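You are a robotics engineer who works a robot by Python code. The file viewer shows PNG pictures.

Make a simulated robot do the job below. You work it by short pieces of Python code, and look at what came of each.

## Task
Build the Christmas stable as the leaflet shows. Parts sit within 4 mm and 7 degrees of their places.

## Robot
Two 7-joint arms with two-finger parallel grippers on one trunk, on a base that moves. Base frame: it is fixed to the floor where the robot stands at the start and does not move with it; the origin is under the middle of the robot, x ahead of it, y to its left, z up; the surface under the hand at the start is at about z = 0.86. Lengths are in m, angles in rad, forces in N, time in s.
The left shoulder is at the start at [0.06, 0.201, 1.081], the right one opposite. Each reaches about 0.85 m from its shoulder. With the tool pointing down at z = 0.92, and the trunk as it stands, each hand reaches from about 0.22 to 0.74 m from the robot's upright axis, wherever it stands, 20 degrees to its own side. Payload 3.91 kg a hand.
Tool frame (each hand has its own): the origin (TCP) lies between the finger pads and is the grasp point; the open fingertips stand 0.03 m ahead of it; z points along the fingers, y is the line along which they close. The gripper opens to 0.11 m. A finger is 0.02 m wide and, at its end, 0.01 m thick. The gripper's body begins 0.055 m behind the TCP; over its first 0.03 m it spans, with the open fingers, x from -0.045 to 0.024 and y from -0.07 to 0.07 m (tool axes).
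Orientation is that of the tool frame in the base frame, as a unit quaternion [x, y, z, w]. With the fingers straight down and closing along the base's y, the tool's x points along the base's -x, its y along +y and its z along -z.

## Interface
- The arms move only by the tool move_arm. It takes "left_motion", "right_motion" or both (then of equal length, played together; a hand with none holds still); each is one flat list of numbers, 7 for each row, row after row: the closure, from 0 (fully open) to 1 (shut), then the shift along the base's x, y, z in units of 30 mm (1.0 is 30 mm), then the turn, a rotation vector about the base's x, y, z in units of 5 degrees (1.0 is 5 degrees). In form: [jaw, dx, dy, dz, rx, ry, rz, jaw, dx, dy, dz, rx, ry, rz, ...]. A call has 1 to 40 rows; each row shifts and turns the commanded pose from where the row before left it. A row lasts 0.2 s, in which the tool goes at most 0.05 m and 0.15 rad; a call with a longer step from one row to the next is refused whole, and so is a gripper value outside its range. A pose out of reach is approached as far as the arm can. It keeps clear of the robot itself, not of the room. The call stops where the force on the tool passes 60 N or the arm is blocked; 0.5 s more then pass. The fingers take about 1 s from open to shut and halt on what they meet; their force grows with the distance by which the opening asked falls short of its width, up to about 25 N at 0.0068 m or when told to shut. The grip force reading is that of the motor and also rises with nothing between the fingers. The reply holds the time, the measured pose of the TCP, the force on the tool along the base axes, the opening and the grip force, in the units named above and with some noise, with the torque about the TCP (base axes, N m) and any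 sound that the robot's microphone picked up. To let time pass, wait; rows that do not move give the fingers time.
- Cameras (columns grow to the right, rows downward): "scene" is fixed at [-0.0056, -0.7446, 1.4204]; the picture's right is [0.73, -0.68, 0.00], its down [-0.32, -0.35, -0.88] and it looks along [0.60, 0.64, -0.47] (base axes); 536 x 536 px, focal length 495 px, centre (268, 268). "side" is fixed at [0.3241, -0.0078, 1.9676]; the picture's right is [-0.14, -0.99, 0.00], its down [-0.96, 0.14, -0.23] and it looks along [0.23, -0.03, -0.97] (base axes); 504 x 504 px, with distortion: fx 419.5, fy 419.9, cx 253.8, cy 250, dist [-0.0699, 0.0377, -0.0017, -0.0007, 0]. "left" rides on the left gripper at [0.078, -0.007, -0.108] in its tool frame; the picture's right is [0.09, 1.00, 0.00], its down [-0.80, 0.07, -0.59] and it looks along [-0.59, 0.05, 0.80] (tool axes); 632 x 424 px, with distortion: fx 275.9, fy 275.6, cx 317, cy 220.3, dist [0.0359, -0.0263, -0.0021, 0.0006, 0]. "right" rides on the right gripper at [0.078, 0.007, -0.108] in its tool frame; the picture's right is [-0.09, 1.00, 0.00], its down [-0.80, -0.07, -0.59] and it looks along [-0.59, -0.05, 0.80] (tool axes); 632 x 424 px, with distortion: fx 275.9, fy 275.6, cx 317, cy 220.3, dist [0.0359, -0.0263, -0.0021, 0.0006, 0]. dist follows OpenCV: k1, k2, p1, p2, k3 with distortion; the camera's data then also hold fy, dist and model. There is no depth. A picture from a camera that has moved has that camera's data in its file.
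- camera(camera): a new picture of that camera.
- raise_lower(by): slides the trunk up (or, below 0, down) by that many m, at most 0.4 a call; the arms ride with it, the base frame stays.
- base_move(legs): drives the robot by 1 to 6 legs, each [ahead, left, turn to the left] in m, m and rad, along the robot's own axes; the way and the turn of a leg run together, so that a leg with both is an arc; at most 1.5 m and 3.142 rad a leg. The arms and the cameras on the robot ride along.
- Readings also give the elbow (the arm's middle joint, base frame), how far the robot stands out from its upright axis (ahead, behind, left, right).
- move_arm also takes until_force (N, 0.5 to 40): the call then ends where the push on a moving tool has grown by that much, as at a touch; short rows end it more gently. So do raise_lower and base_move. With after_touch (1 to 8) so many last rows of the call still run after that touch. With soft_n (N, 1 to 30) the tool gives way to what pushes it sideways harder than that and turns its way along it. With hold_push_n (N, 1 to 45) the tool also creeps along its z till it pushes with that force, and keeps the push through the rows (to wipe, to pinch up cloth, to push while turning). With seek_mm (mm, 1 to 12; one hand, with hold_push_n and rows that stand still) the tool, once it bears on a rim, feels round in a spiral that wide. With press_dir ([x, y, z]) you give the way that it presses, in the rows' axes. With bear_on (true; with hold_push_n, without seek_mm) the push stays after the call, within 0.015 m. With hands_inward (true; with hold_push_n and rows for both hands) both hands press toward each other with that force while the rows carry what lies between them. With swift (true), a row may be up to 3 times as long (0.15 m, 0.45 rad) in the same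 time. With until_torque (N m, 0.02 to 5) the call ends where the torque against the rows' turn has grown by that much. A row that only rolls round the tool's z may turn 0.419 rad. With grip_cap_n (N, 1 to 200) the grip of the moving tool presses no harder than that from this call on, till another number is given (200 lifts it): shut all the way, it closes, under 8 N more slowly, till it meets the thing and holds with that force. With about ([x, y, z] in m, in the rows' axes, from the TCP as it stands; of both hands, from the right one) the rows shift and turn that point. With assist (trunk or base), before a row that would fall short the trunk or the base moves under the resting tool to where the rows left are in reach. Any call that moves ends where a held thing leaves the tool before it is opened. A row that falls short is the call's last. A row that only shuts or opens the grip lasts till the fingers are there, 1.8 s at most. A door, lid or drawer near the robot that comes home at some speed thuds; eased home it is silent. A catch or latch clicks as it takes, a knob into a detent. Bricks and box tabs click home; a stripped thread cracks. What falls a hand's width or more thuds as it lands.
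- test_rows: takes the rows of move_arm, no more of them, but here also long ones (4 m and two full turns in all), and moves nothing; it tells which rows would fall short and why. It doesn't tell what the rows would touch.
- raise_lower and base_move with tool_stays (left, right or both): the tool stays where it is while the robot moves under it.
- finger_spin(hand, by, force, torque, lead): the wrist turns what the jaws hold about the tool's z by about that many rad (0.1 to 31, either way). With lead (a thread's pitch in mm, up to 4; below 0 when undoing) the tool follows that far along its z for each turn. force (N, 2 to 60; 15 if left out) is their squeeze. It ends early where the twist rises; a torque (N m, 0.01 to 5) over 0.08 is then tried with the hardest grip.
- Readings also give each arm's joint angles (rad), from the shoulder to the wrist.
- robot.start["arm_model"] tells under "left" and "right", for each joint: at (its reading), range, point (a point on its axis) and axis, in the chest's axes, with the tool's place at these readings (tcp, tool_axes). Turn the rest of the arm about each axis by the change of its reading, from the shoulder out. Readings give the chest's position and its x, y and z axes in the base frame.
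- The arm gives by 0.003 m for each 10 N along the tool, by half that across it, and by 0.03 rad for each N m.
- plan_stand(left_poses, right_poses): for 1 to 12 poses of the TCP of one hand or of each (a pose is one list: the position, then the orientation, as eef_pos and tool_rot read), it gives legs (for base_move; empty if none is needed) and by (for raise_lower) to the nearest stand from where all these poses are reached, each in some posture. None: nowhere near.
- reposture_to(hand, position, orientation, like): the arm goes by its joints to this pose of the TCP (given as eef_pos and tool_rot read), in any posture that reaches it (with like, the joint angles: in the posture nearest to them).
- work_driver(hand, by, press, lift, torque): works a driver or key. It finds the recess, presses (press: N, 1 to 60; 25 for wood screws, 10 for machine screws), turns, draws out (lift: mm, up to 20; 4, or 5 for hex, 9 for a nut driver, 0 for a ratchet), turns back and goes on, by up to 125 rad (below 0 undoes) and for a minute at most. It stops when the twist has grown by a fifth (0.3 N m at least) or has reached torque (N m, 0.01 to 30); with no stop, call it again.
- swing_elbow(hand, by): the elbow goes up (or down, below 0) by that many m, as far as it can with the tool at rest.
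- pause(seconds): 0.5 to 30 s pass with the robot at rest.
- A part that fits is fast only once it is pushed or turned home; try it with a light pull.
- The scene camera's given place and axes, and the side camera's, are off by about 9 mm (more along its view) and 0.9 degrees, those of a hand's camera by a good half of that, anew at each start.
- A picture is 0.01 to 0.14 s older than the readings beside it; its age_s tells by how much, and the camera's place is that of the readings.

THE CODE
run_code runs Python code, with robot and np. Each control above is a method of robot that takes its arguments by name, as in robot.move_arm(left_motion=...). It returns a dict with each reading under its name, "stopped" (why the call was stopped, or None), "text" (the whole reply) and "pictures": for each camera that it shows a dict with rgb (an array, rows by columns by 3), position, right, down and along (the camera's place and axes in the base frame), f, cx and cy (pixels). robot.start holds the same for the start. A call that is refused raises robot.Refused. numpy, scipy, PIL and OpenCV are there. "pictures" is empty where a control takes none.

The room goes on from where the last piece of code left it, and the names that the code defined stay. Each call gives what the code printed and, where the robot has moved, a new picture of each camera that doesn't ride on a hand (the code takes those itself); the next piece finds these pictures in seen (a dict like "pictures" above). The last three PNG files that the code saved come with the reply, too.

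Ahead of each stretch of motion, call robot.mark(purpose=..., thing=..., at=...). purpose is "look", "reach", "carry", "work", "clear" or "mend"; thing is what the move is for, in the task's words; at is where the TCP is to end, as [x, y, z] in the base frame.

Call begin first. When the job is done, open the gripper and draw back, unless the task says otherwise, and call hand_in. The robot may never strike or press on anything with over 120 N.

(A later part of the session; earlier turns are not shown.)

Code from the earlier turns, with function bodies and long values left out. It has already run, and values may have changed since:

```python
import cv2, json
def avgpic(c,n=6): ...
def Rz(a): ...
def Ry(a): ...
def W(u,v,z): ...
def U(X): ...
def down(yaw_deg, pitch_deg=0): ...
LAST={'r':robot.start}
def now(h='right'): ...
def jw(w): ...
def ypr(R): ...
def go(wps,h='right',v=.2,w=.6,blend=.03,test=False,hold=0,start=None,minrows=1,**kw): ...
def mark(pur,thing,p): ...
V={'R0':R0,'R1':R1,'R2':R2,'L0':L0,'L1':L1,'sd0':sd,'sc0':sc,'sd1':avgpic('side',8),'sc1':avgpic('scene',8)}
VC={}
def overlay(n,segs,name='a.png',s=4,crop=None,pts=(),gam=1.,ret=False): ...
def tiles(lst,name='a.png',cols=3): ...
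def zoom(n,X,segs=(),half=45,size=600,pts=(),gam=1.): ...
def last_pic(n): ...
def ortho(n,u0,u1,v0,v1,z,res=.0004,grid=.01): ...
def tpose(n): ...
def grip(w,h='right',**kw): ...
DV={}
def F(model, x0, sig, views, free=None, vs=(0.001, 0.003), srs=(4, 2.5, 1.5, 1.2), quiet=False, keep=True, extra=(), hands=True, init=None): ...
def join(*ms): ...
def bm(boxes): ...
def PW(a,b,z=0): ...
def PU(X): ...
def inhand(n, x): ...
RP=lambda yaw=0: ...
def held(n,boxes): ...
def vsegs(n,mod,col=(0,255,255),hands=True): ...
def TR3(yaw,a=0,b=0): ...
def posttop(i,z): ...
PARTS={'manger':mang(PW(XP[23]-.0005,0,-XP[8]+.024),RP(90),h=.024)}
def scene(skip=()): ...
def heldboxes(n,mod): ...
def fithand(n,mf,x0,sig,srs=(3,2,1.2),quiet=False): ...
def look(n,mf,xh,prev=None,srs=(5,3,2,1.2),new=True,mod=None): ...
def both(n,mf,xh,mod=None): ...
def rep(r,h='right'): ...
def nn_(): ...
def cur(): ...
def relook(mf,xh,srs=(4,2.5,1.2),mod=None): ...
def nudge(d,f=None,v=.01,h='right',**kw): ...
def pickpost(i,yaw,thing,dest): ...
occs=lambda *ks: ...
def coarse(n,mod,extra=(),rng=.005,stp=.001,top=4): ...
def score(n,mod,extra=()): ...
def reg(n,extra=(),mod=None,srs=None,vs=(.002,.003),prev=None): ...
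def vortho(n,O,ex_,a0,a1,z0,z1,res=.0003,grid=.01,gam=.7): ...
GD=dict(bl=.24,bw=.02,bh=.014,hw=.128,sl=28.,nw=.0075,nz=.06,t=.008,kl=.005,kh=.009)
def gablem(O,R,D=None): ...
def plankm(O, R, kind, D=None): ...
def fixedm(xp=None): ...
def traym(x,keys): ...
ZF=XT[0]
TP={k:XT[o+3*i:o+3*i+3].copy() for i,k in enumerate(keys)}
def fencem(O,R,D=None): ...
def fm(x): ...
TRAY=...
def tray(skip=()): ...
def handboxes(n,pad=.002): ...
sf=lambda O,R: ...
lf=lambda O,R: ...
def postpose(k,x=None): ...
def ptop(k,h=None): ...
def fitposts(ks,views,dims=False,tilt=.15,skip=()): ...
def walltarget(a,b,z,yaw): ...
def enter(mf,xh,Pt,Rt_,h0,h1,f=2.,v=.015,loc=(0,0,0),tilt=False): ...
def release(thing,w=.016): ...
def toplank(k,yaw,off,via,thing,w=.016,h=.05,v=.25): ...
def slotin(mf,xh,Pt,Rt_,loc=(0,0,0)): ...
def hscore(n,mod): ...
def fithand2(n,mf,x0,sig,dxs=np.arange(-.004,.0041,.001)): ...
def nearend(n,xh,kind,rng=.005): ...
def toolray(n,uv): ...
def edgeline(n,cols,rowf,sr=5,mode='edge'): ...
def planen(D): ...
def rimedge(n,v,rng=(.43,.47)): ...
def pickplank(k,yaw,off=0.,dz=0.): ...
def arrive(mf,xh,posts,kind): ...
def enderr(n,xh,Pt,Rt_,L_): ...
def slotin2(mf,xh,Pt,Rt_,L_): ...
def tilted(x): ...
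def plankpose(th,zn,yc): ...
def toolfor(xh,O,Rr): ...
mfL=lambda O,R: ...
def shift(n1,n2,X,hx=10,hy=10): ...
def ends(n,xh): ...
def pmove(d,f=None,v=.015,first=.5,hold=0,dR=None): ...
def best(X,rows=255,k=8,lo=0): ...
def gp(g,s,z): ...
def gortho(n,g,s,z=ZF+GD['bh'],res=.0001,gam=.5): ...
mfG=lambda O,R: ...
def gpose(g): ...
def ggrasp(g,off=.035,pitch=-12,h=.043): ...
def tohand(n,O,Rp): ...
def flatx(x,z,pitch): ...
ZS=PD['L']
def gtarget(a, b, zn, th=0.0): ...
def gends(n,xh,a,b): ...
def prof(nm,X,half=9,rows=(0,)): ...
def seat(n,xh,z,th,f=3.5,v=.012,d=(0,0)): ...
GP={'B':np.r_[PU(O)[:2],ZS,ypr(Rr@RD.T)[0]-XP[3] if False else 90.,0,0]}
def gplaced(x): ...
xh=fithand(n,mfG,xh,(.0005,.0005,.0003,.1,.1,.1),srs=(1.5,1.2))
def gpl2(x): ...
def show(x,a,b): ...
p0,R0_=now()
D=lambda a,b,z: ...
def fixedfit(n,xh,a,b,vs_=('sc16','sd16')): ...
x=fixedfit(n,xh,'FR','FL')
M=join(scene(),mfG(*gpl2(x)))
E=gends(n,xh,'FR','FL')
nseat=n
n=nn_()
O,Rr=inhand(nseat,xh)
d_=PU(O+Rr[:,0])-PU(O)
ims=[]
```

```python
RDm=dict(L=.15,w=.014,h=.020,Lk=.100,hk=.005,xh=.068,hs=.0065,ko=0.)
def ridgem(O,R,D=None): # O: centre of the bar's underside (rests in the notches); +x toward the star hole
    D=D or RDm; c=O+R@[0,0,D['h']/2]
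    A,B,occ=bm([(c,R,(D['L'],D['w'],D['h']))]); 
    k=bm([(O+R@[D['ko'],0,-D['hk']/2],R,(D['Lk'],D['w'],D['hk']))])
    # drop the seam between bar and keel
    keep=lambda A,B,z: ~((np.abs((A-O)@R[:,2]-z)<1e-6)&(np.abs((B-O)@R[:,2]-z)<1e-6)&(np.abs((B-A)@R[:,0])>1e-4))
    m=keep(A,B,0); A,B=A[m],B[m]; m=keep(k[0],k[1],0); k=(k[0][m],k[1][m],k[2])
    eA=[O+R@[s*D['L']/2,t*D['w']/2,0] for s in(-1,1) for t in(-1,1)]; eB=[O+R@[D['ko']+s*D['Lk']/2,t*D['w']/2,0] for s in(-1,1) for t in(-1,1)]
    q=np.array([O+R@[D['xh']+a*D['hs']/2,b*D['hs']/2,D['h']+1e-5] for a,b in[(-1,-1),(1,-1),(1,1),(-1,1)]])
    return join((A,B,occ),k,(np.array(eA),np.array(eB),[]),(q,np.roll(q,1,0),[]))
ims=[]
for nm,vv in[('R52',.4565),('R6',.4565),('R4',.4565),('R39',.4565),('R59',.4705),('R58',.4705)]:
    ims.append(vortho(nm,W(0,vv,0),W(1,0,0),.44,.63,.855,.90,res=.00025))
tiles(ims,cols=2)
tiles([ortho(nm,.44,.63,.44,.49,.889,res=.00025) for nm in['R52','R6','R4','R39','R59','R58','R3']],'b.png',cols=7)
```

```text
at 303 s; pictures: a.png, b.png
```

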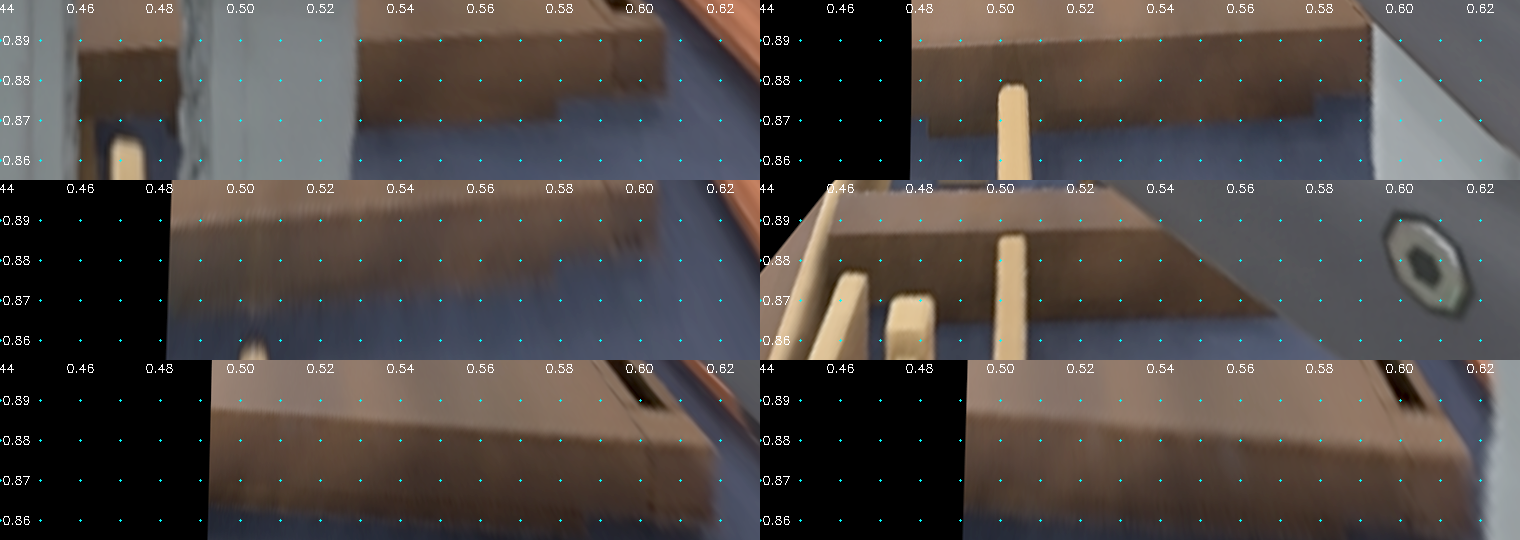

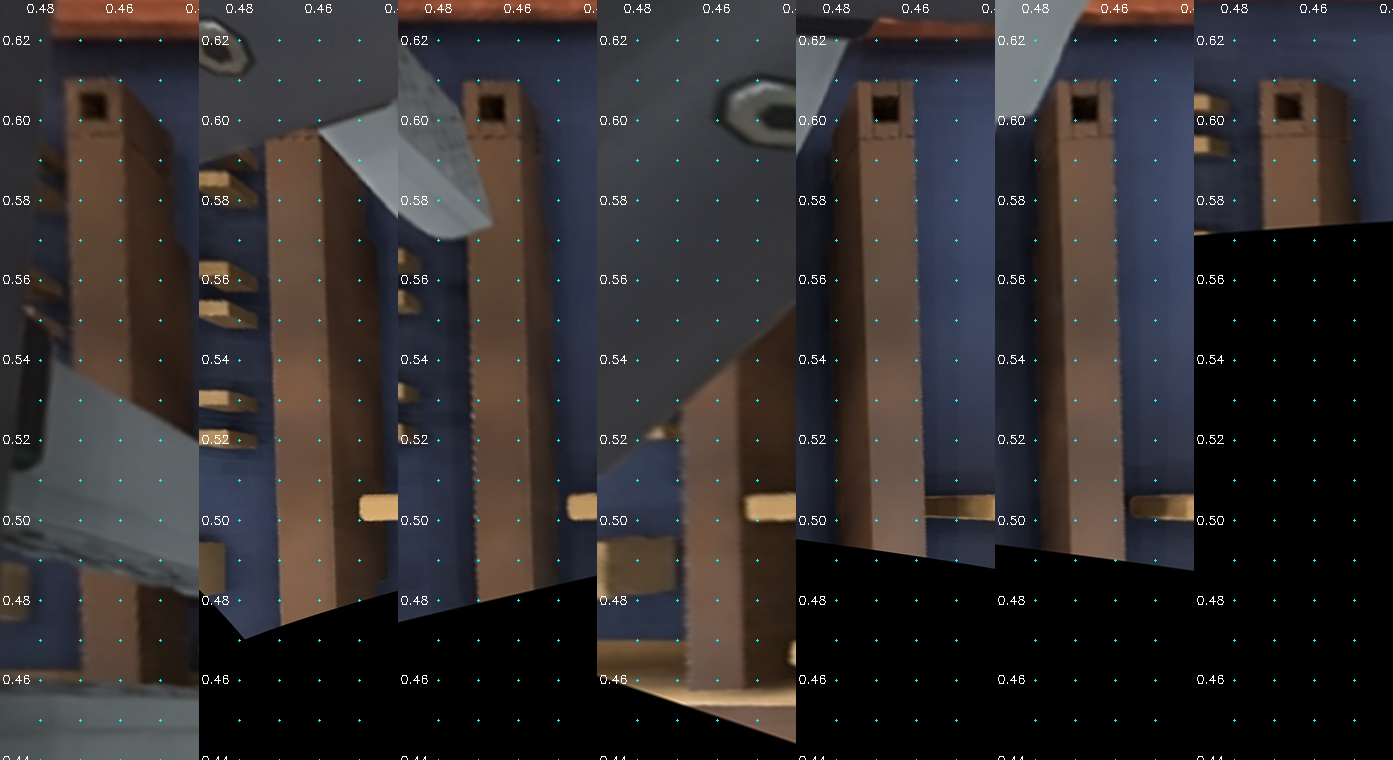

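```python
ks='L w h Lk hk xh hs ko'.split()
def rm(x):
    D=dict(zip(ks,x[3:])); return ridgem(W(x[0],x[1],ZF+D['hk']),TR3(x[2]),D)
x0=np.r_[.534,.4635,1.9,.152,.014,.017,.099,.0055,.069,.0068,-.001]
vw=['R52','R6','R4','R39','R59','R58','R5']
occ=TRAY['fixed'][2]+TRAY['fence'][2]+plankm(W(.5062,.34,ZF),TR3(91.5),'L')[2]
x=F(rm,x0,[.002,.002,1,.002,.001,.002,.002,.002,.002,.001,.002],vw,free=[],extra=occ,srs=(4,3,2,1.2))
XR=x.copy()
tiles([zoom(nm,W(.545,.463,.88),vsegs(nm,rm(x)),half=(130,110),size=500,gam=.6) for nm in['R59','R58','R6','R52','R4','R39']],cols=3)
```

```text
fit [ 0.5338  0.4651  1.7357  0.1535  0.0139  0.0174  0.0985  0.0069  0.0698  0.0063 -0.0014] 
 +- [0.0001 0.     0.0248 0.0001 0.     0.0001 0.0005 0.0001 0.0001 0.0001 0.0003]
 n 664 med 0.26 inl 0.72
at 303 s; pictures: a.png
```

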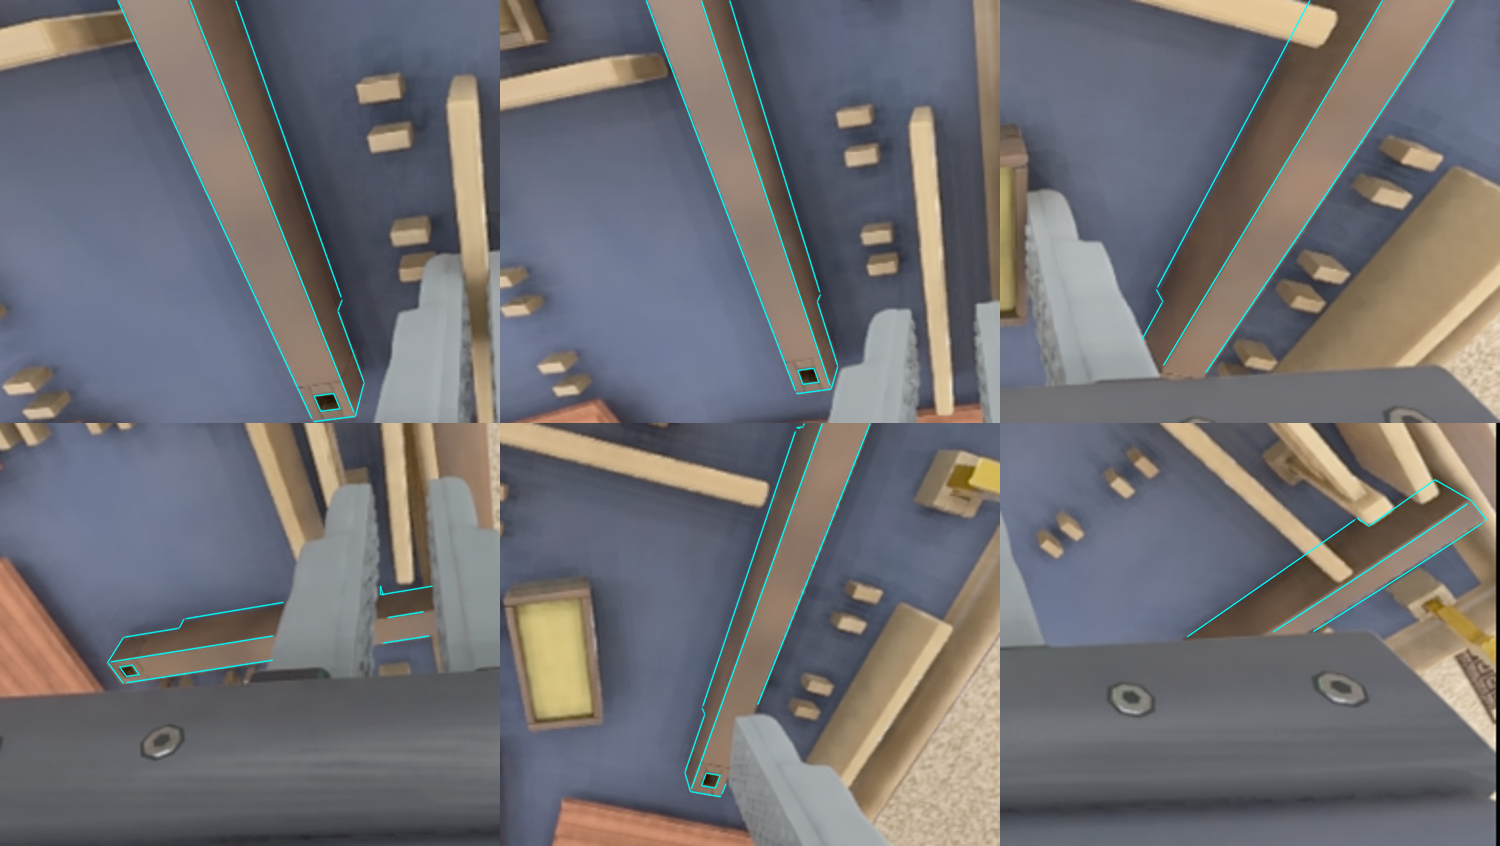

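```python
RDm=dict(zip(ks,XR[3:])); TP['ridge']=XR[:3].copy(); TRAY['ridge']=rm(XR)
for nm,X in dict(A1=W(.634,.24,.875),A2=W(.613,.369,.875),A3=W(.778,.265,.875),A4=W(.759,.393,.875),B1=W(.636,.406,.875),B2=W(.635,.534,.875),B3=W(.779,.405,.875),B4=W(.774,.528,.875)).items(): print(nm,best(X,k=7))
ims=[overlay(nm,[],s=1.25,crop=(0,0,632,270),gam=.7,ret=True) for nm in['R3','R4','R33','R34','R77','R78','R52','R18']]
tiles(ims,cols=2)
```

```text
A1 [(0.186, 'R40', -172, 48), (0.192, 'R78', -176, 47), (0.208, 'R85', -123, 53), (0.225, 'R39', -175, 57), (0.227, 'R77', -175, 55), (0.23, 'R6', 134, 36), (0.242, 'R5', 135, 41)]
A2 [(0.22, 'R53', -161, 40), (0.237, 'R59', 125, 36), (0.242, 'R4', 168, 63), (0.256, 'R52', -162, 48), (0.257, 'R77', -128, 47), (0.27, 'R58', 124, 44), (0.283, 'R91', -117, 51)]
A3 [(0.203, 'R34', -139, 44), (0.237, 'R33', -142, 52), (0.277, 'R13', -126, 44), (0.333, 'R12', -125, 52), (0.365, 'R3', 165, 52), (0.389, 'R22', -145, 42), (0.408, 'R11', -138, 47)]
A4 [(0.355, 'R77', -147, 32), (0.357, 'R3', -160, 54)]
B1 [(0.208, 'R5', -165, 49), (0.249, 'R53', -153, 34), (0.253, 'R4', -174, 58), (0.261, 'R58', 137, 46), (0.281, 'R52', -154, 43), (0.31, 'R3', -132, 69), (0.312, 'R91', -118, 45)]
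B2 [(0.366, 'R3', -109, 52), (0.591, 'R1', -113, 53)]
B3 [(0.371, 'R3', -159, 51)]
B4 [(0.634, 'R1', -130, 48)]
at 303 s; pictures: a.png
```

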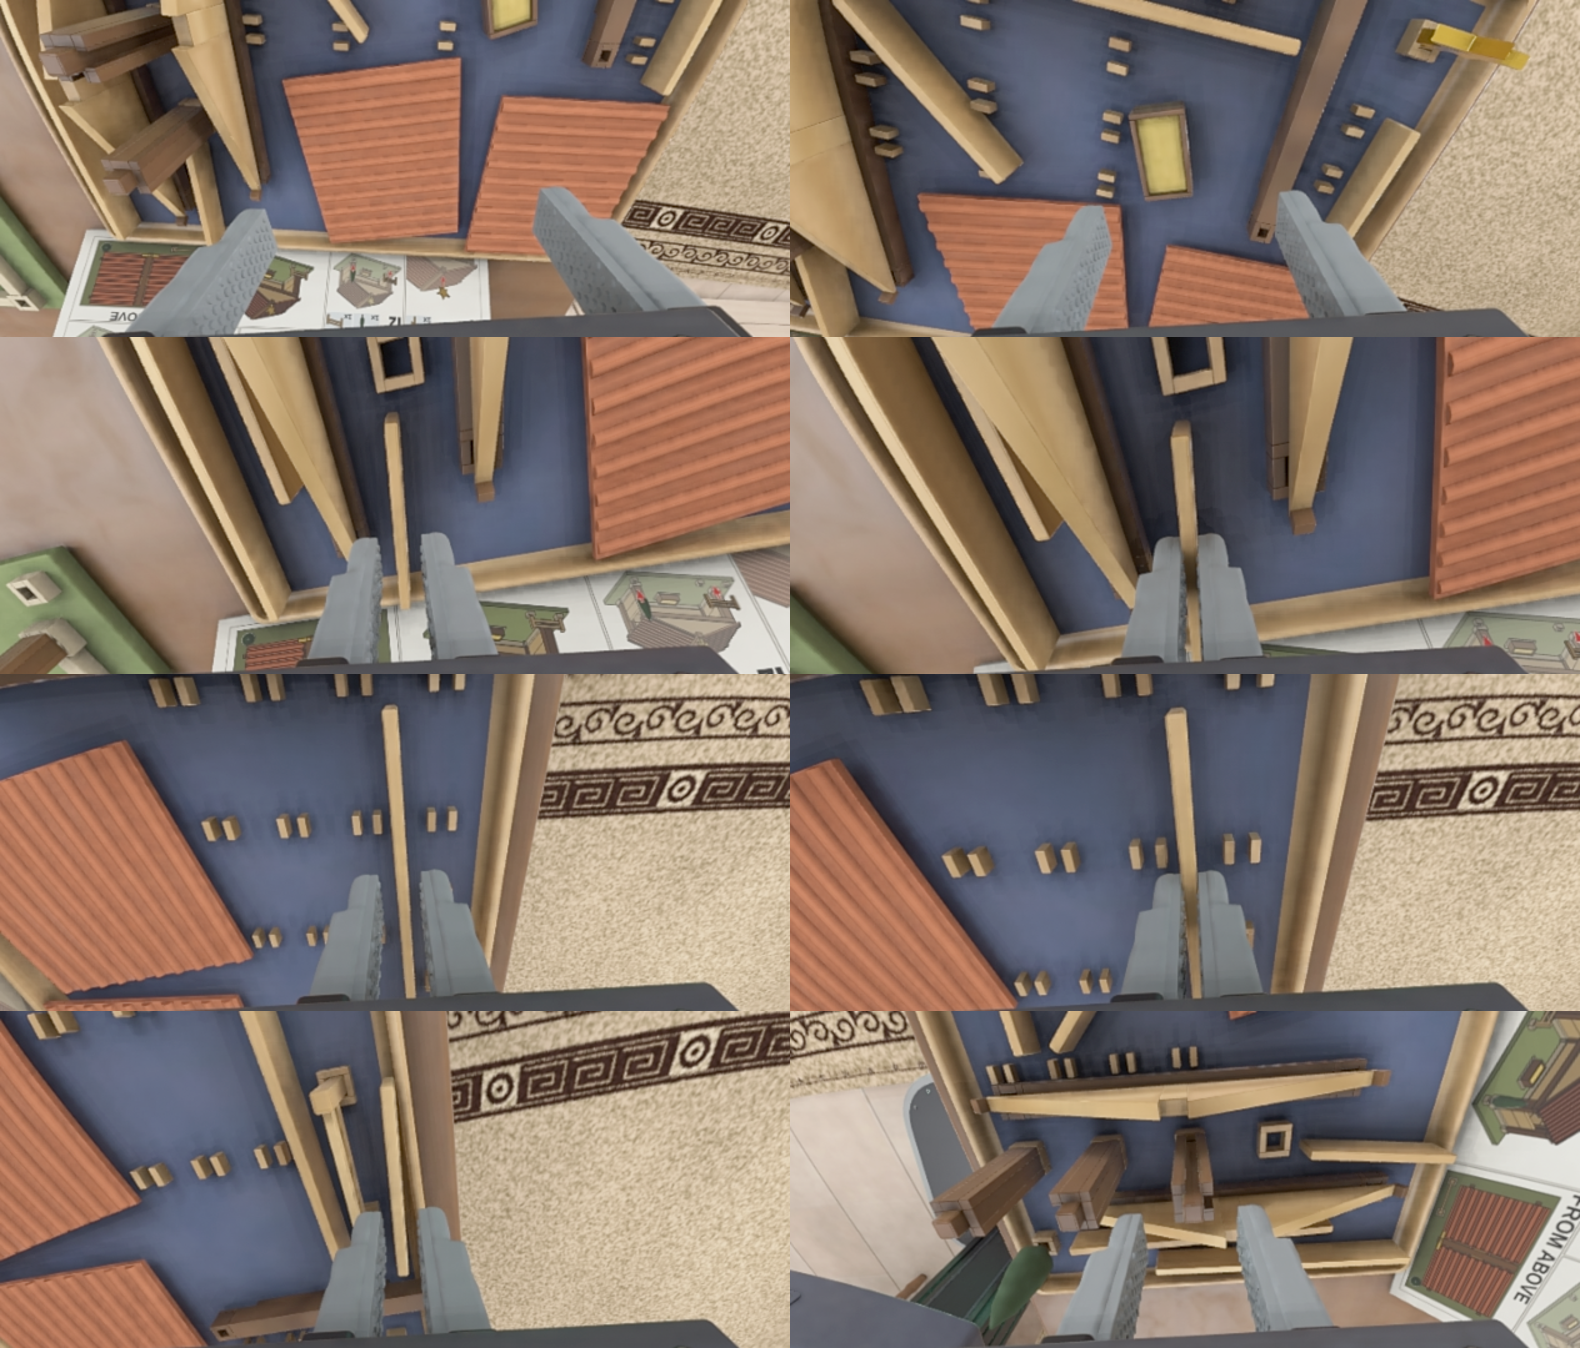

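```python
V['sc17']=avgpic('scene',16); DV['sc17']=DV['sc15'].copy(); VC['sc17']=VC['sc15'].copy()
V['sd17']=avgpic('side',16); DV['sd17']=DV['sd15'].copy(); VC['sd17']=VC['sd15'].copy()
ims=[zoom('sc17',W(.70,.38,.875),half=(55,36),size=780,gam=.7),zoom('sd17',W(.70,.38,.875),half=(66,43),size=780,gam=.7),
zoom('R34',W(.74,.26,.875),half=(110,72),size=780,gam=.6),zoom('R40',W(.634,.27,.875),half=(110,72),size=780,gam=.6),zoom('R53',W(.63,.39,.875),half=(110,72),size=780,gam=.6),zoom('R91',W(.63,.39,.875),half=(110,72),size=780,gam=.6)]
tiles(ims,cols=2)
```

```text
at 303 s; pictures: a.png
```

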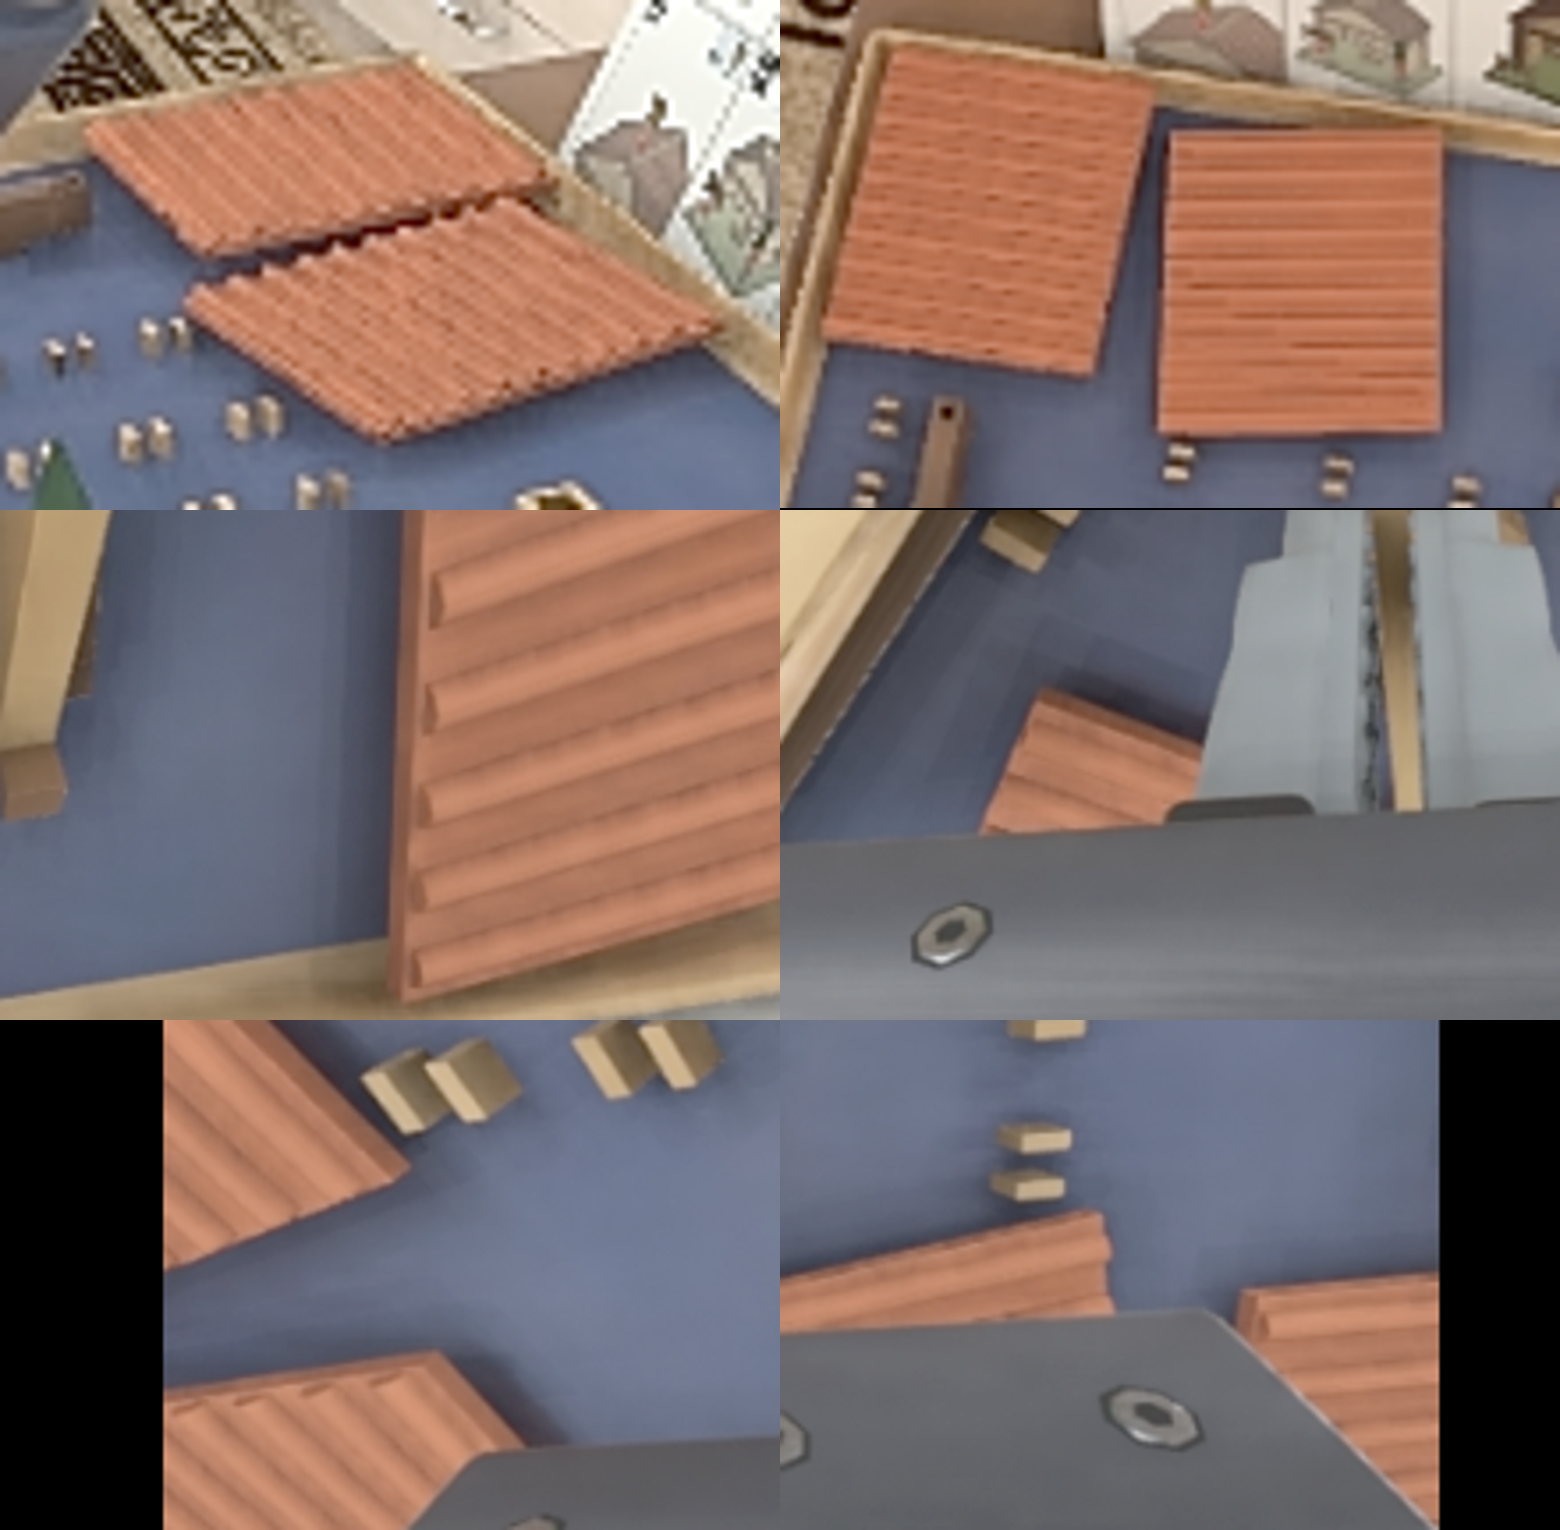

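```python
def roofbox(O,R,a,b,t): # O: centre of the underside; x along the ridge, y along the ribs
    return bm([(O+R@[0,0,t/2],R,(a,b,t))])
def rA(x): return roofbox(W(x[0],x[1],x[2]),TR3(x[3],x[4],x[5]),*x[6:9])
# first, corner triangulation from rectified views at several heights
ims=[]
for z in(.868,.874,.880):
    for nm,(u,v) in[('R40',(.634,.24)),('R78',(.634,.24)),('R6',(.634,.24)),('R3',(.634,.24)),('R34',(.778,.265)),('R3',(.778,.265)),('R53',(.613,.369)),('R59',(.613,.369)),('R4',(.613,.369)),('R53',(.636,.406)),('R58',(.636,.406)),('R4',(.636,.406))]:
        im=ortho(nm,u-.016,u+.016,v-.016,v+.016,z,res=.00025,grid=0); im=(255*(im/255.)**.6).astype(np.uint8); cv2.drawMarker(im,(64,64),(0,255,255),0,128,1); ims.append(np.pad(im,((1,1),(1,1),(0,0))))
tiles(ims,cols=12)
```

```text
at 303 s; pictures: a.png
```

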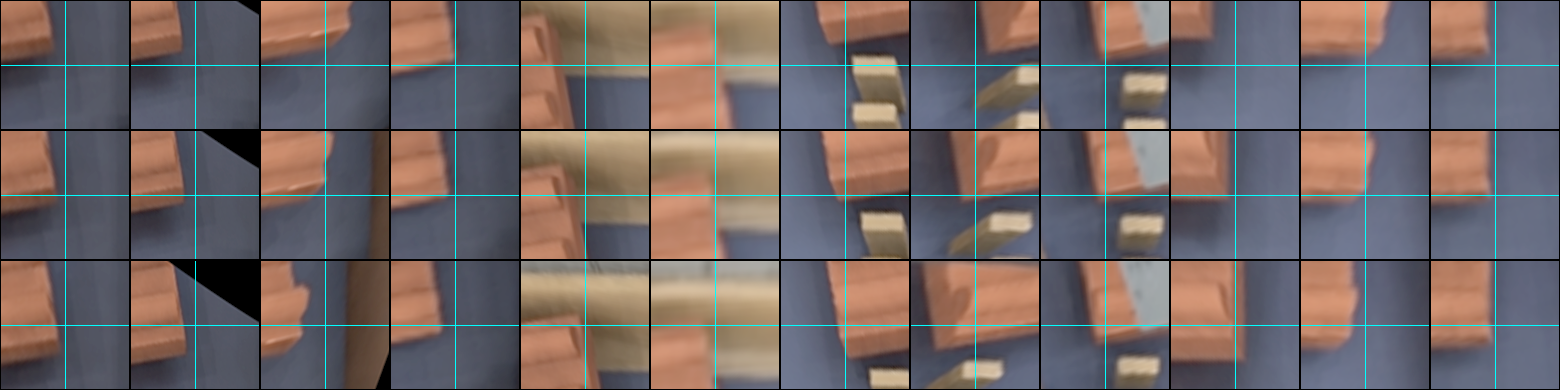

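```python
def roofE(O,R,a,b,t):
    A,B,occ=roofbox(O,R,a,b,t); return A,B,occ+[(O+R@[0,0,t+.0012],R,(a-.004,b-.002,.0024))]
def r2(x):
    return join(roofE(W(x[0],x[1],x[2]),TR3(x[3],x[4],x[5]),*x[12:15]),roofE(W(x[6],x[7],x[8]),TR3(x[9],x[10],x[11]),*x[12:15]))
x0=np.r_[.698,.320,.874,9.6,0,0,.708,.471,.874,0,0,0,.151,.130,.0035]
vw=['R3','R4','R6','R33','R34','R40','R39','R52','R53','R58','R59','R77','R78','R91','R84','R85','R13']
x=F(r2,x0,[.003,.003,.003,1,1,1]*2+[.003,.003,.001],vw+['sd17','sc17'],free=[],srs=(4,3,2,1.2),extra=TRAY['occ'][2])
XF=x.copy()
tiles([zoom(nm,W(*c,.876),vsegs(nm,r2(x)),half=h,size=500,gam=.6) for nm,c,h in[('R3',(.70,.39),(110,80)),('R34',(.74,.26),(110,80)),('R53',(.63,.39),(80,58)),('R77',(.66,.32),(125,91)),('sd17',(.70,.39),(66,48)),('sc17',(.7,.39),(55,40))]],cols=3)
```

```text
fit [ 0.6962  0.3192  0.8741  9.4528  0.2134 -0.7552  0.7102  0.4729  0.8728 -0.0492 -0.812  -1.0414  0.1493  0.1305  0.0041] 
 +- [0.     0.     0.0001 0.0276 0.0455 0.0552 0.0001 0.0001 0.0002 0.0683 0.2056 0.1155 0.0001 0.     0.    ]
 n 1896 med 0.36 inl 0.64
at 303 s; pictures: a.png
```

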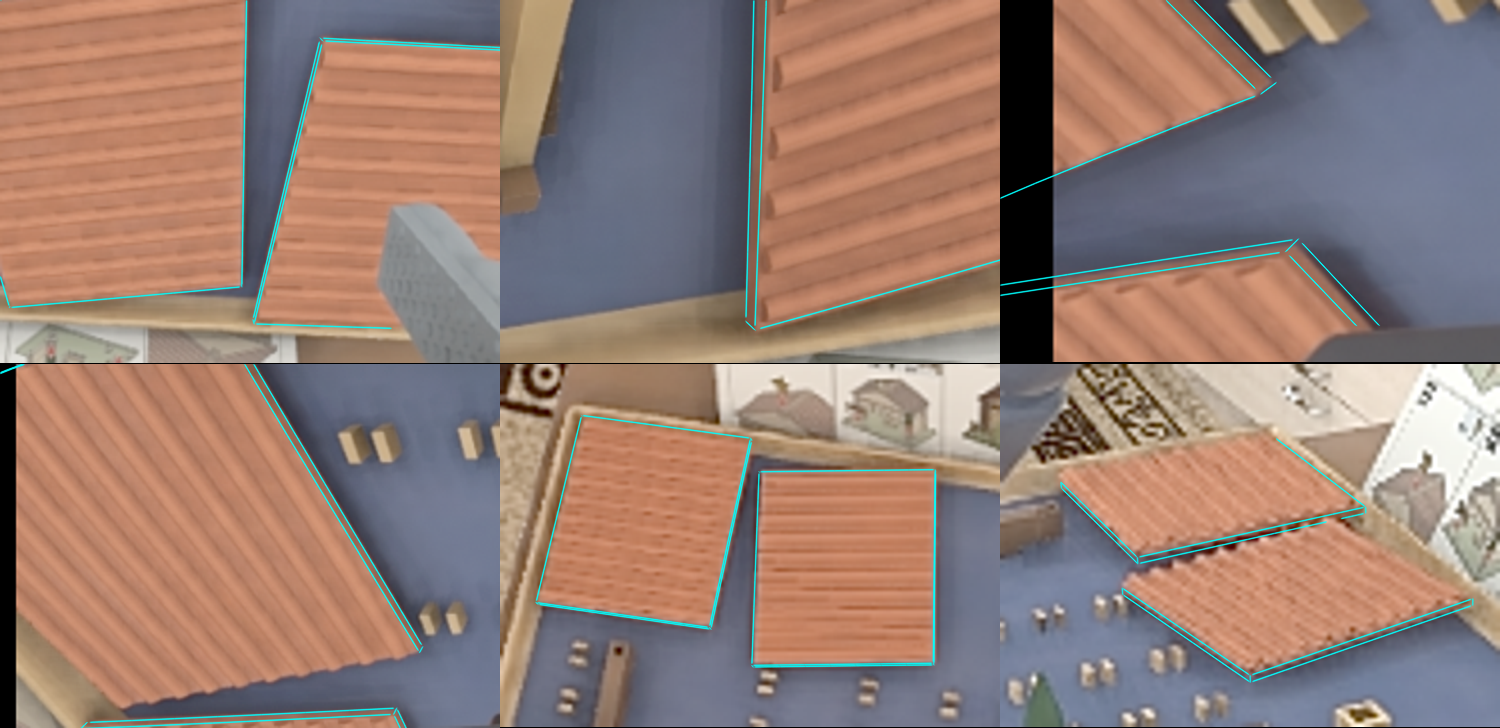

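```python
RF=dict(a=XF[12],b=XF[13],t=XF[14]); TP['A']=XF[:6].copy(); TP['B']=XF[6:12].copy()
mfR=lambda O,R: ridgem(O,R)
def rpose(): return W(*TP['ridge'][:2],ZF+RDm['hk']),TR3(TP['ridge'][2])
O,Rr=rpose(); Rg_=down(TP['ridge'][2]+180+.1); pg=O+Rr[:,0]*.012+[0,0,.032]; print(U(pg))
p0,R0_=now()
wps=[(p0+[0,0,.075],R0_,None),(W(.68,-.08,1.125),down(110,-14),jw(.03)),(W(.56,.38,1.06),down(172,0),None),(pg+[0,0,.10],Rg_,None),(pg+[0,0,.06],Rg_,None)]
go(wps,v=.25,w=.7,test=True)
print([ (j['range']) for j in robot.start['arm_model']['right']['joints']] if 'joints' in robot.start['arm_model']['right'] else robot.start['arm_model']['right'])
```

```text
[0.5458 0.4655 0.9026]
21 every row is in reach
{'at': [0.6634, 0.12793, 0.81943, 1.5029, -0.44628, 1.60937, 0.15202], 'range': [[-2.25147, 2.25147], [-1.46608, 2.05949], [-2.56563, 2.56563], [0.03491, 2.6529], [-2.86234, 2.86234], [-2.00713, 2.00713], [-3.00197, 3.00197]], 'point': [[0.0658, -0.1385, -0.1514], [0.0668, -0.1925, 0.0003], [0.0775, -0.2337, 0.0923], [0.1026, -0.3298, 0.307], [0.2013, -0.3147, 0.3097], [0.411, -0.2828, 0.3154], [0.4103, -0.2839, 0.2454]], 'axis': [[-0.0059, 0.3351, -0.9422], [0.6175, 0.7423, 0.2602], [0.1061, -0.4064, 0.9075], [-0.1481, 0.8961, 0.4185], [0.9882, 0.1508, 0.0268], [-0.1505, 0.9885, -0.0142], [-0.0094, -0.0158, -0.9998]], 'slides': [False, False, False, False, False, False, False], 'tcp': [0.409, -0.286, 0.1104], 'tool_axes': [[-1.0, 0.0011, 0.0094], [0.0009, 0.9999, -0.0158], [-0.0094, -0.0158, -0.9998]]}
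at 303 s; pictures: scene, side
```

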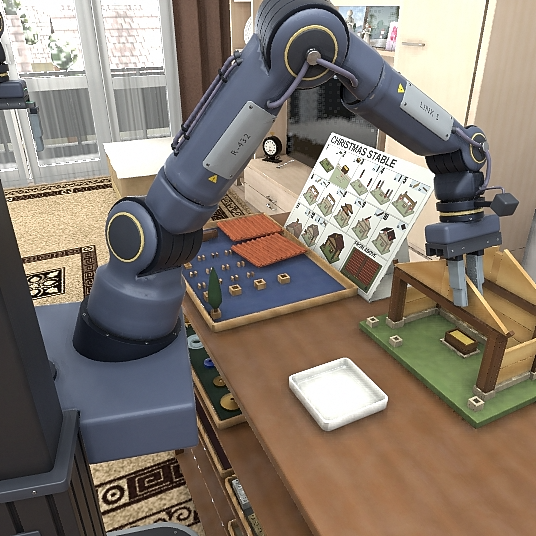

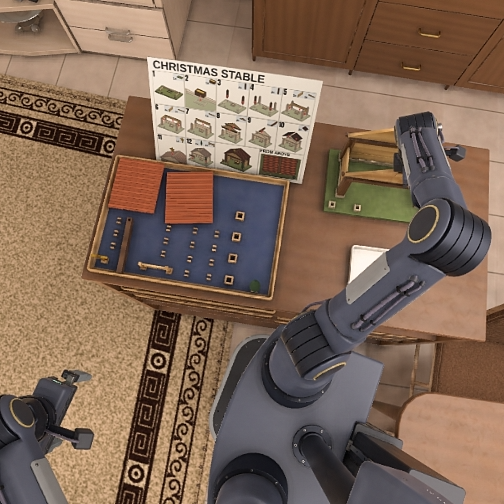

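```python
print([ (U(c).round(3).tolist(),np.round(s,4).tolist()) for c,R_,s in TRAY['fixed'][2] if U(c)[1]>.43 or U(c)[0]>.58])
pg=O+Rr[:,0]*.012+[0,0,.035]
mark('reach','ridge beam',pg)
wps=[(p0+[0,0,.075],R0_,None),(W(.68,-.08,1.125),down(110,-14),jw(.028)),(W(.56,.38,1.06),down(172,0),None),(pg+[0,0,.10],Rg_,None),(pg+[0,0,.06],Rg_,None)]
r=go(wps,v=.25,w=.7,hold=2,blend=.025)
n=nn_(); last_pic(n); reg(n,mod=tray())
x=F(lambda x:ridgem(W(x[0],x[1],ZF+RDm['hk']),TR3(x[2])),TP['ridge'],[.001,.001,.5],[n],free=[],extra=tray(skip=['ridge'])[2],srs=(2,1.2)); print(TP['ridge'])
overlay(n,vsegs(n,tray()),'a.png',s=2,crop=(0,0,632,270),gam=.7)
```

```text
[([0.599, 0.226, 0.869], [0.004, 0.0098, 0.0099]), ([0.61, 0.226, 0.869], [0.004, 0.0098, 0.0099]), ([0.599, 0.287, 0.869], [0.004, 0.0098, 0.0099]), ([0.61, 0.287, 0.869], [0.004, 0.0098, 0.0099]), ([0.596, 0.36, 0.869], [0.004, 0.0098, 0.0099]), ([0.607, 0.36, 0.869], [0.004, 0.0098, 0.0099]), ([0.523, 0.501, 0.869], [0.004, 0.0098, 0.0099]), ([0.534, 0.501, 0.869], [0.004, 0.0098, 0.0099]), ([0.56, 0.501, 0.869], [0.004, 0.0098, 0.0099]), ([0.571, 0.501, 0.869], [0.004, 0.0098, 0.0099]), ([0.596, 0.501, 0.869], [0.004, 0.0098, 0.0099]), ([0.607, 0.501, 0.869], [0.004, 0.0098, 0.0099]), ([0.596, 0.172, 0.871], [0.0047, 0.0214, 0.0154]), ([0.613, 0.172, 0.871], [0.0047, 0.0214, 0.0154]), ([0.604, 0.164, 0.871], [0.0214, 0.0047, 0.0154]), ([0.604, 0.18, 0.871], [0.0214, 0.0047, 0.0154]), ([0.657, 0.172, 0.871], [0.0047, 0.0214, 0.0154]), ([0.673, 0.172, 0.871], [0.0047, 0.0214, 0.0154]), ([0.665, 0.164, 0.871], [0.0214, 0.0047, 0.0154]), ([0.665, 0.18, 0.871], [0.0214, 0.0047, 0.0154])]
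t 308.0 uvz [0.545  0.466  0.9674] ypr [-178.1    0.1   -0.1] F [ 0.3 -0.1 -0.4] T [ 0.   -0.01  0.  ] w 0.0278 g 0.1 q [-0.31  1.06 -0.91  1.18  0.49  1.08 -2.26]  
 reg R99 score [0.44, 0.43, 0.35, 0.34] [-2.1  1.1 -1.9] [ 0.33  0.09 -0.1 ]
fit [0.5339 0.4653 1.5895] 
 +- [0.0001 0.0001 0.0726]
 n 55 med 0.2 inl 0.85
[0.5338 0.4651 1.7357]
at 308 s; pictures: scene, side, a.png
```

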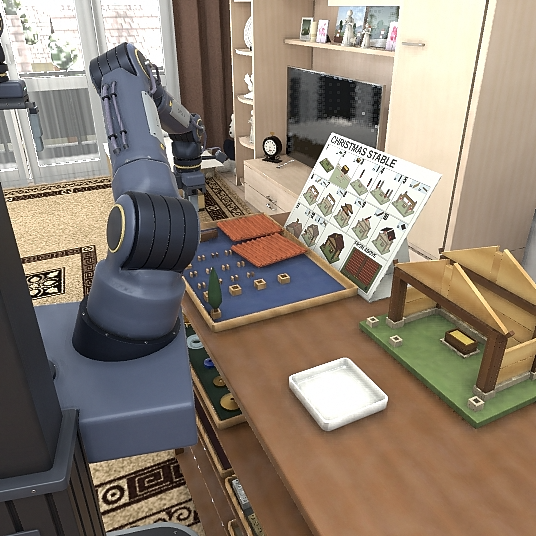

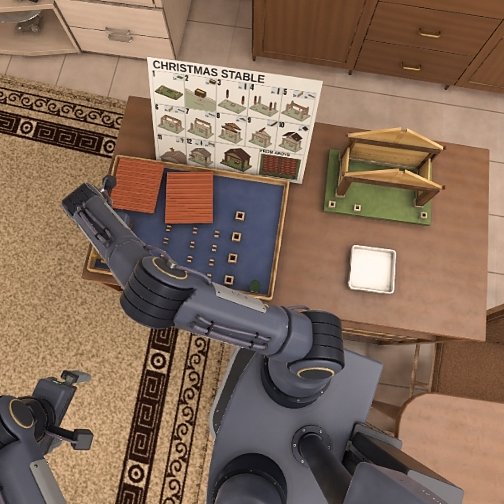

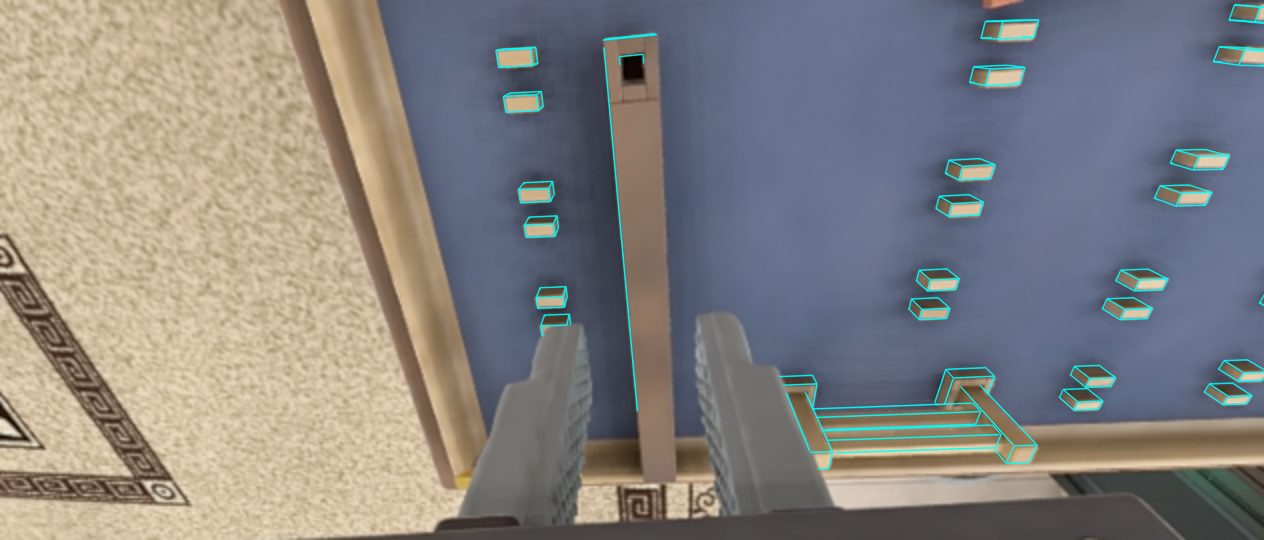

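```python
print([(U(c).round(3).tolist(),np.round(s,3).tolist()) for c,R_,s in TRAY['occ'][2]],len(TRAY['occ'][0]))
TRAY['occ']=(TRAY['occ'][0],TRAY['occ'][1],[b for b in TRAY['occ'][2] if not(abs(U(b[0])[1]-.464)<.01 and abs(U(b[0])[0]-.53)<.02)])
V['sc18']=avgpic('scene',10); DV['sc18']=DV['sc15'].copy(); VC['sc18']=VC['sc15'].copy()
V['sd18']=avgpic('side',10); DV['sd18']=DV['sd15'].copy(); VC['sd18']=VC['sd15'].copy()
x=F(lambda x:ridgem(W(x[0],x[1],ZF+RDm['hk']),TR3(x[2])),TP['ridge'],[.001,.001,.5],[n],free=[],extra=tray(skip=['ridge'])[2],srs=(2,1.2)); TP['ridge']=x
O,Rr=rpose(); Rg_=down(TP['ridge'][2]+180+.2); pg=O+Rr[:,0]*.012+[0,0,.034]
r=go([(pg+[0,0,.03],Rg_,None),(pg,Rg_,None)],v=.05,start=tpose(cur()),blend=.008); assert not r['stopped'] and np.linalg.norm(r['right_wrist_force'])<3
r=grip(0.); assert .011<r['right_gripper_width']<.016
m=TRAY.pop('ridge'); n=nn_(); last_pic(n); held(n,heldboxes(n,m)); reg(n,mod=tray())
mfR=lambda O,R: ridgem(O,R@Rz(np.pi))   # part x points away from the camera; the hole is on the camera's side
x0=tohand(n,O,Rr@Rz(np.pi)); print('expected',x0)
xh=fithand(n,mfR,flatx(x0[0],x0[2],x0[4]),(.0007,.0005,.0003,.2,.1,.2),srs=(2,1.5,1.2))
overlay(n,vsegs(n,tray())+vsegs(n,mfR(*inhand(n,xh)),(255,255,0),hands=False),'a.png',s=2.5,crop=(180,0,480,270),gam=.7)
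```

```text
[([0.472, 0.101, 0.925], [0.028, 0.028, 0.11]), ([0.53, 0.462, 0.876], [0.15, 0.018, 0.028])] 0
fit [0.5339 0.4651 1.6752] 
 +- [0.0001 0.     0.0418]
 n 119 med 0.29 inl 0.78
t 310.1 uvz [0.5483 0.4635 0.9063] ypr [-178.2   -0.     0.4] F [ 0.1 -0.8  0.2] T [-0.01  0.02  0.02] w 0.0278 g 0.0 q [-0.25  1.16 -0.87  1.18  0.53  0.98 -2.29]  
t 311.1 uvz [0.5471 0.4642 0.9061] ypr [-178.2    0.     0.4] F [-0.9 -0.2  0.4] T [0.01 0.01 0.04] w 0.0129 g 25.1 q [-0.25  1.16 -0.87  1.18  0.53  0.98 -2.29]  
 reg R100 score [0.58, 0.58, 0.58, 0.58] [-1.6  0.6 -1.4] [0.33 0.12 0.08]
expected [-0.0116 -0.0007  0.034   0.0965  0.1196  0.2481]
fit [-0.0113  0.0001  0.0336 -0.1167  0.1388  0.3164] 
 +- [0.     0.0001 0.0003 0.1977 0.0871 0.0547]
 n 86 med 0.33 inl 0.77
at 311 s; pictures: scene, side, a.png
```

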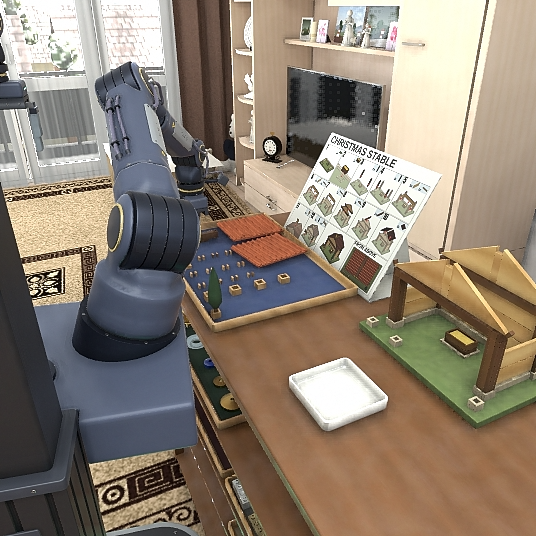

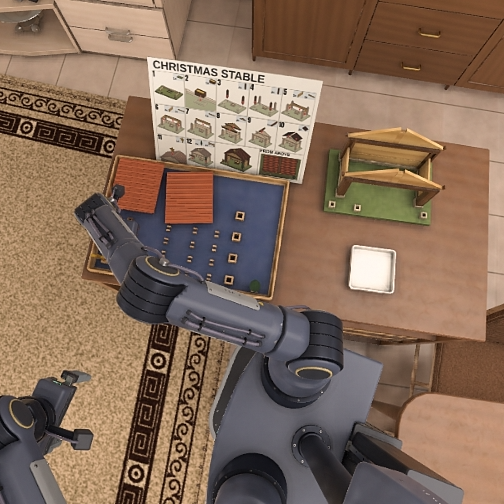

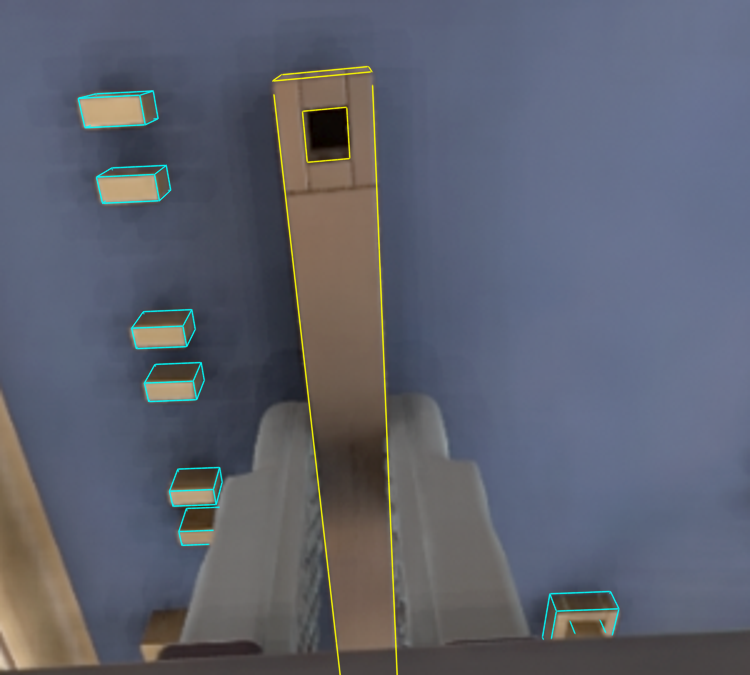

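```python
ZN=ZS+GD['bh']+GD['nz']; ZA=ZS+GD['bh']+(GD['hw']-GD['nw'])*np.tan(np.radians(GD['sl'])); print(ZN,ZA)
def notch(k): O,R=gplaced(GP[k]); return O+R@[0,0,GD['bh']+GD['nz']]
def rtarget(zn,th=0.):
    A,B=notch('F'),notch('B'); d=PU(B)-PU(A); Rw=RP(np.degrees(np.arctan2(d[1],d[0]))); m=(A+B)/2+Rw[:,0]*RDm['ko']; m[2]=PW(0,0,zn)[2]+.055*np.sin(np.radians(th))
    return m,Rw@Ry(-np.radians(th))
def rends(n,xh):
    O,Rr=inhand(n,xh); E=[]
    for s,k in((-1,'F'),(1,'B')):
        t=PU(notch(k)); e=PU(O+Rr[:,0]*(-RDm['ko']+s*.0555)); E.append([e[0]-t[0],e[1]-t[1],e[2]]); print('  ',k,'along %.1f across %.1f z %.1f'%tuple(np.array(E[-1])*1e3))
    print('   roll',round(np.degrees(np.arcsin(Rr[2,1])),2)); return np.array(E)
ph,Rh=toolfor(xh,*rtarget(ZA+.013,1.5)); pf,_=toolfor(xh,*rtarget(ZN)); print(U(ph),ypr(Rh))
p0,R0_=now()
wps=[(p0+[0,0,.10],R0_,None),(W(.59,.28,1.08),down(140,0),None),(W(.68,-.03,1.135),down(60,0),None),(ph+[0,0,.025]+W(-.03,.02,0),down(8,1),None),(ph,Rh,None)]
go(wps,v=.22,w=.7,test=True)
mark('carry','ridge beam',pf)
r=go(wps,v=.22,w=.7,blend=.035,hold=2)
n=nn_(); last_pic(n); xh=fithand(n,mfR,xh,(.0005,.0005,.0003,.1,.1,.1),srs=(1.5,1.2)); look(n,mfR,xh,new=False); rends(n,xh)
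overlay(n,both(n,mfR,xh),'a.png',s=2,crop=(0,0,632,270),gam=.7)
```

```text
0.16554653191083657 0.17557902101493927
[ 0.8142 -0.202   1.1139] [ 1.2251  1.6385 -0.1254]
28 every row is in reach
t 318.0 uvz [ 0.8147 -0.2024  1.1127] ypr [ 1.2  1.6 -0.4] F [-0.  1. -1.] T [ 0.01  0.01 -0.03] w 0.0129 g 25.0 q [ 0.94  0.49 -1.26  1.26  0.66  1.38 -0.77]  
fit [-0.0111  0.0002  0.0335 -0.1164  0.1489  0.2672] 
 +- [0.     0.0001 0.0003 0.0998 0.0949 0.0507]
 n 76 med 0.23 inl 0.82
 reg R101 score [0.49, 0.49, 0.49, 0.49] [-1.6  0.1  0.3] [-0.22  0.01  0.13]
   F along -1.2 across -0.7 z 187.9
   B along -1.6 across -0.3 z 190.6
   roll -0.48
at 318 s; pictures: scene, side, a.png
```

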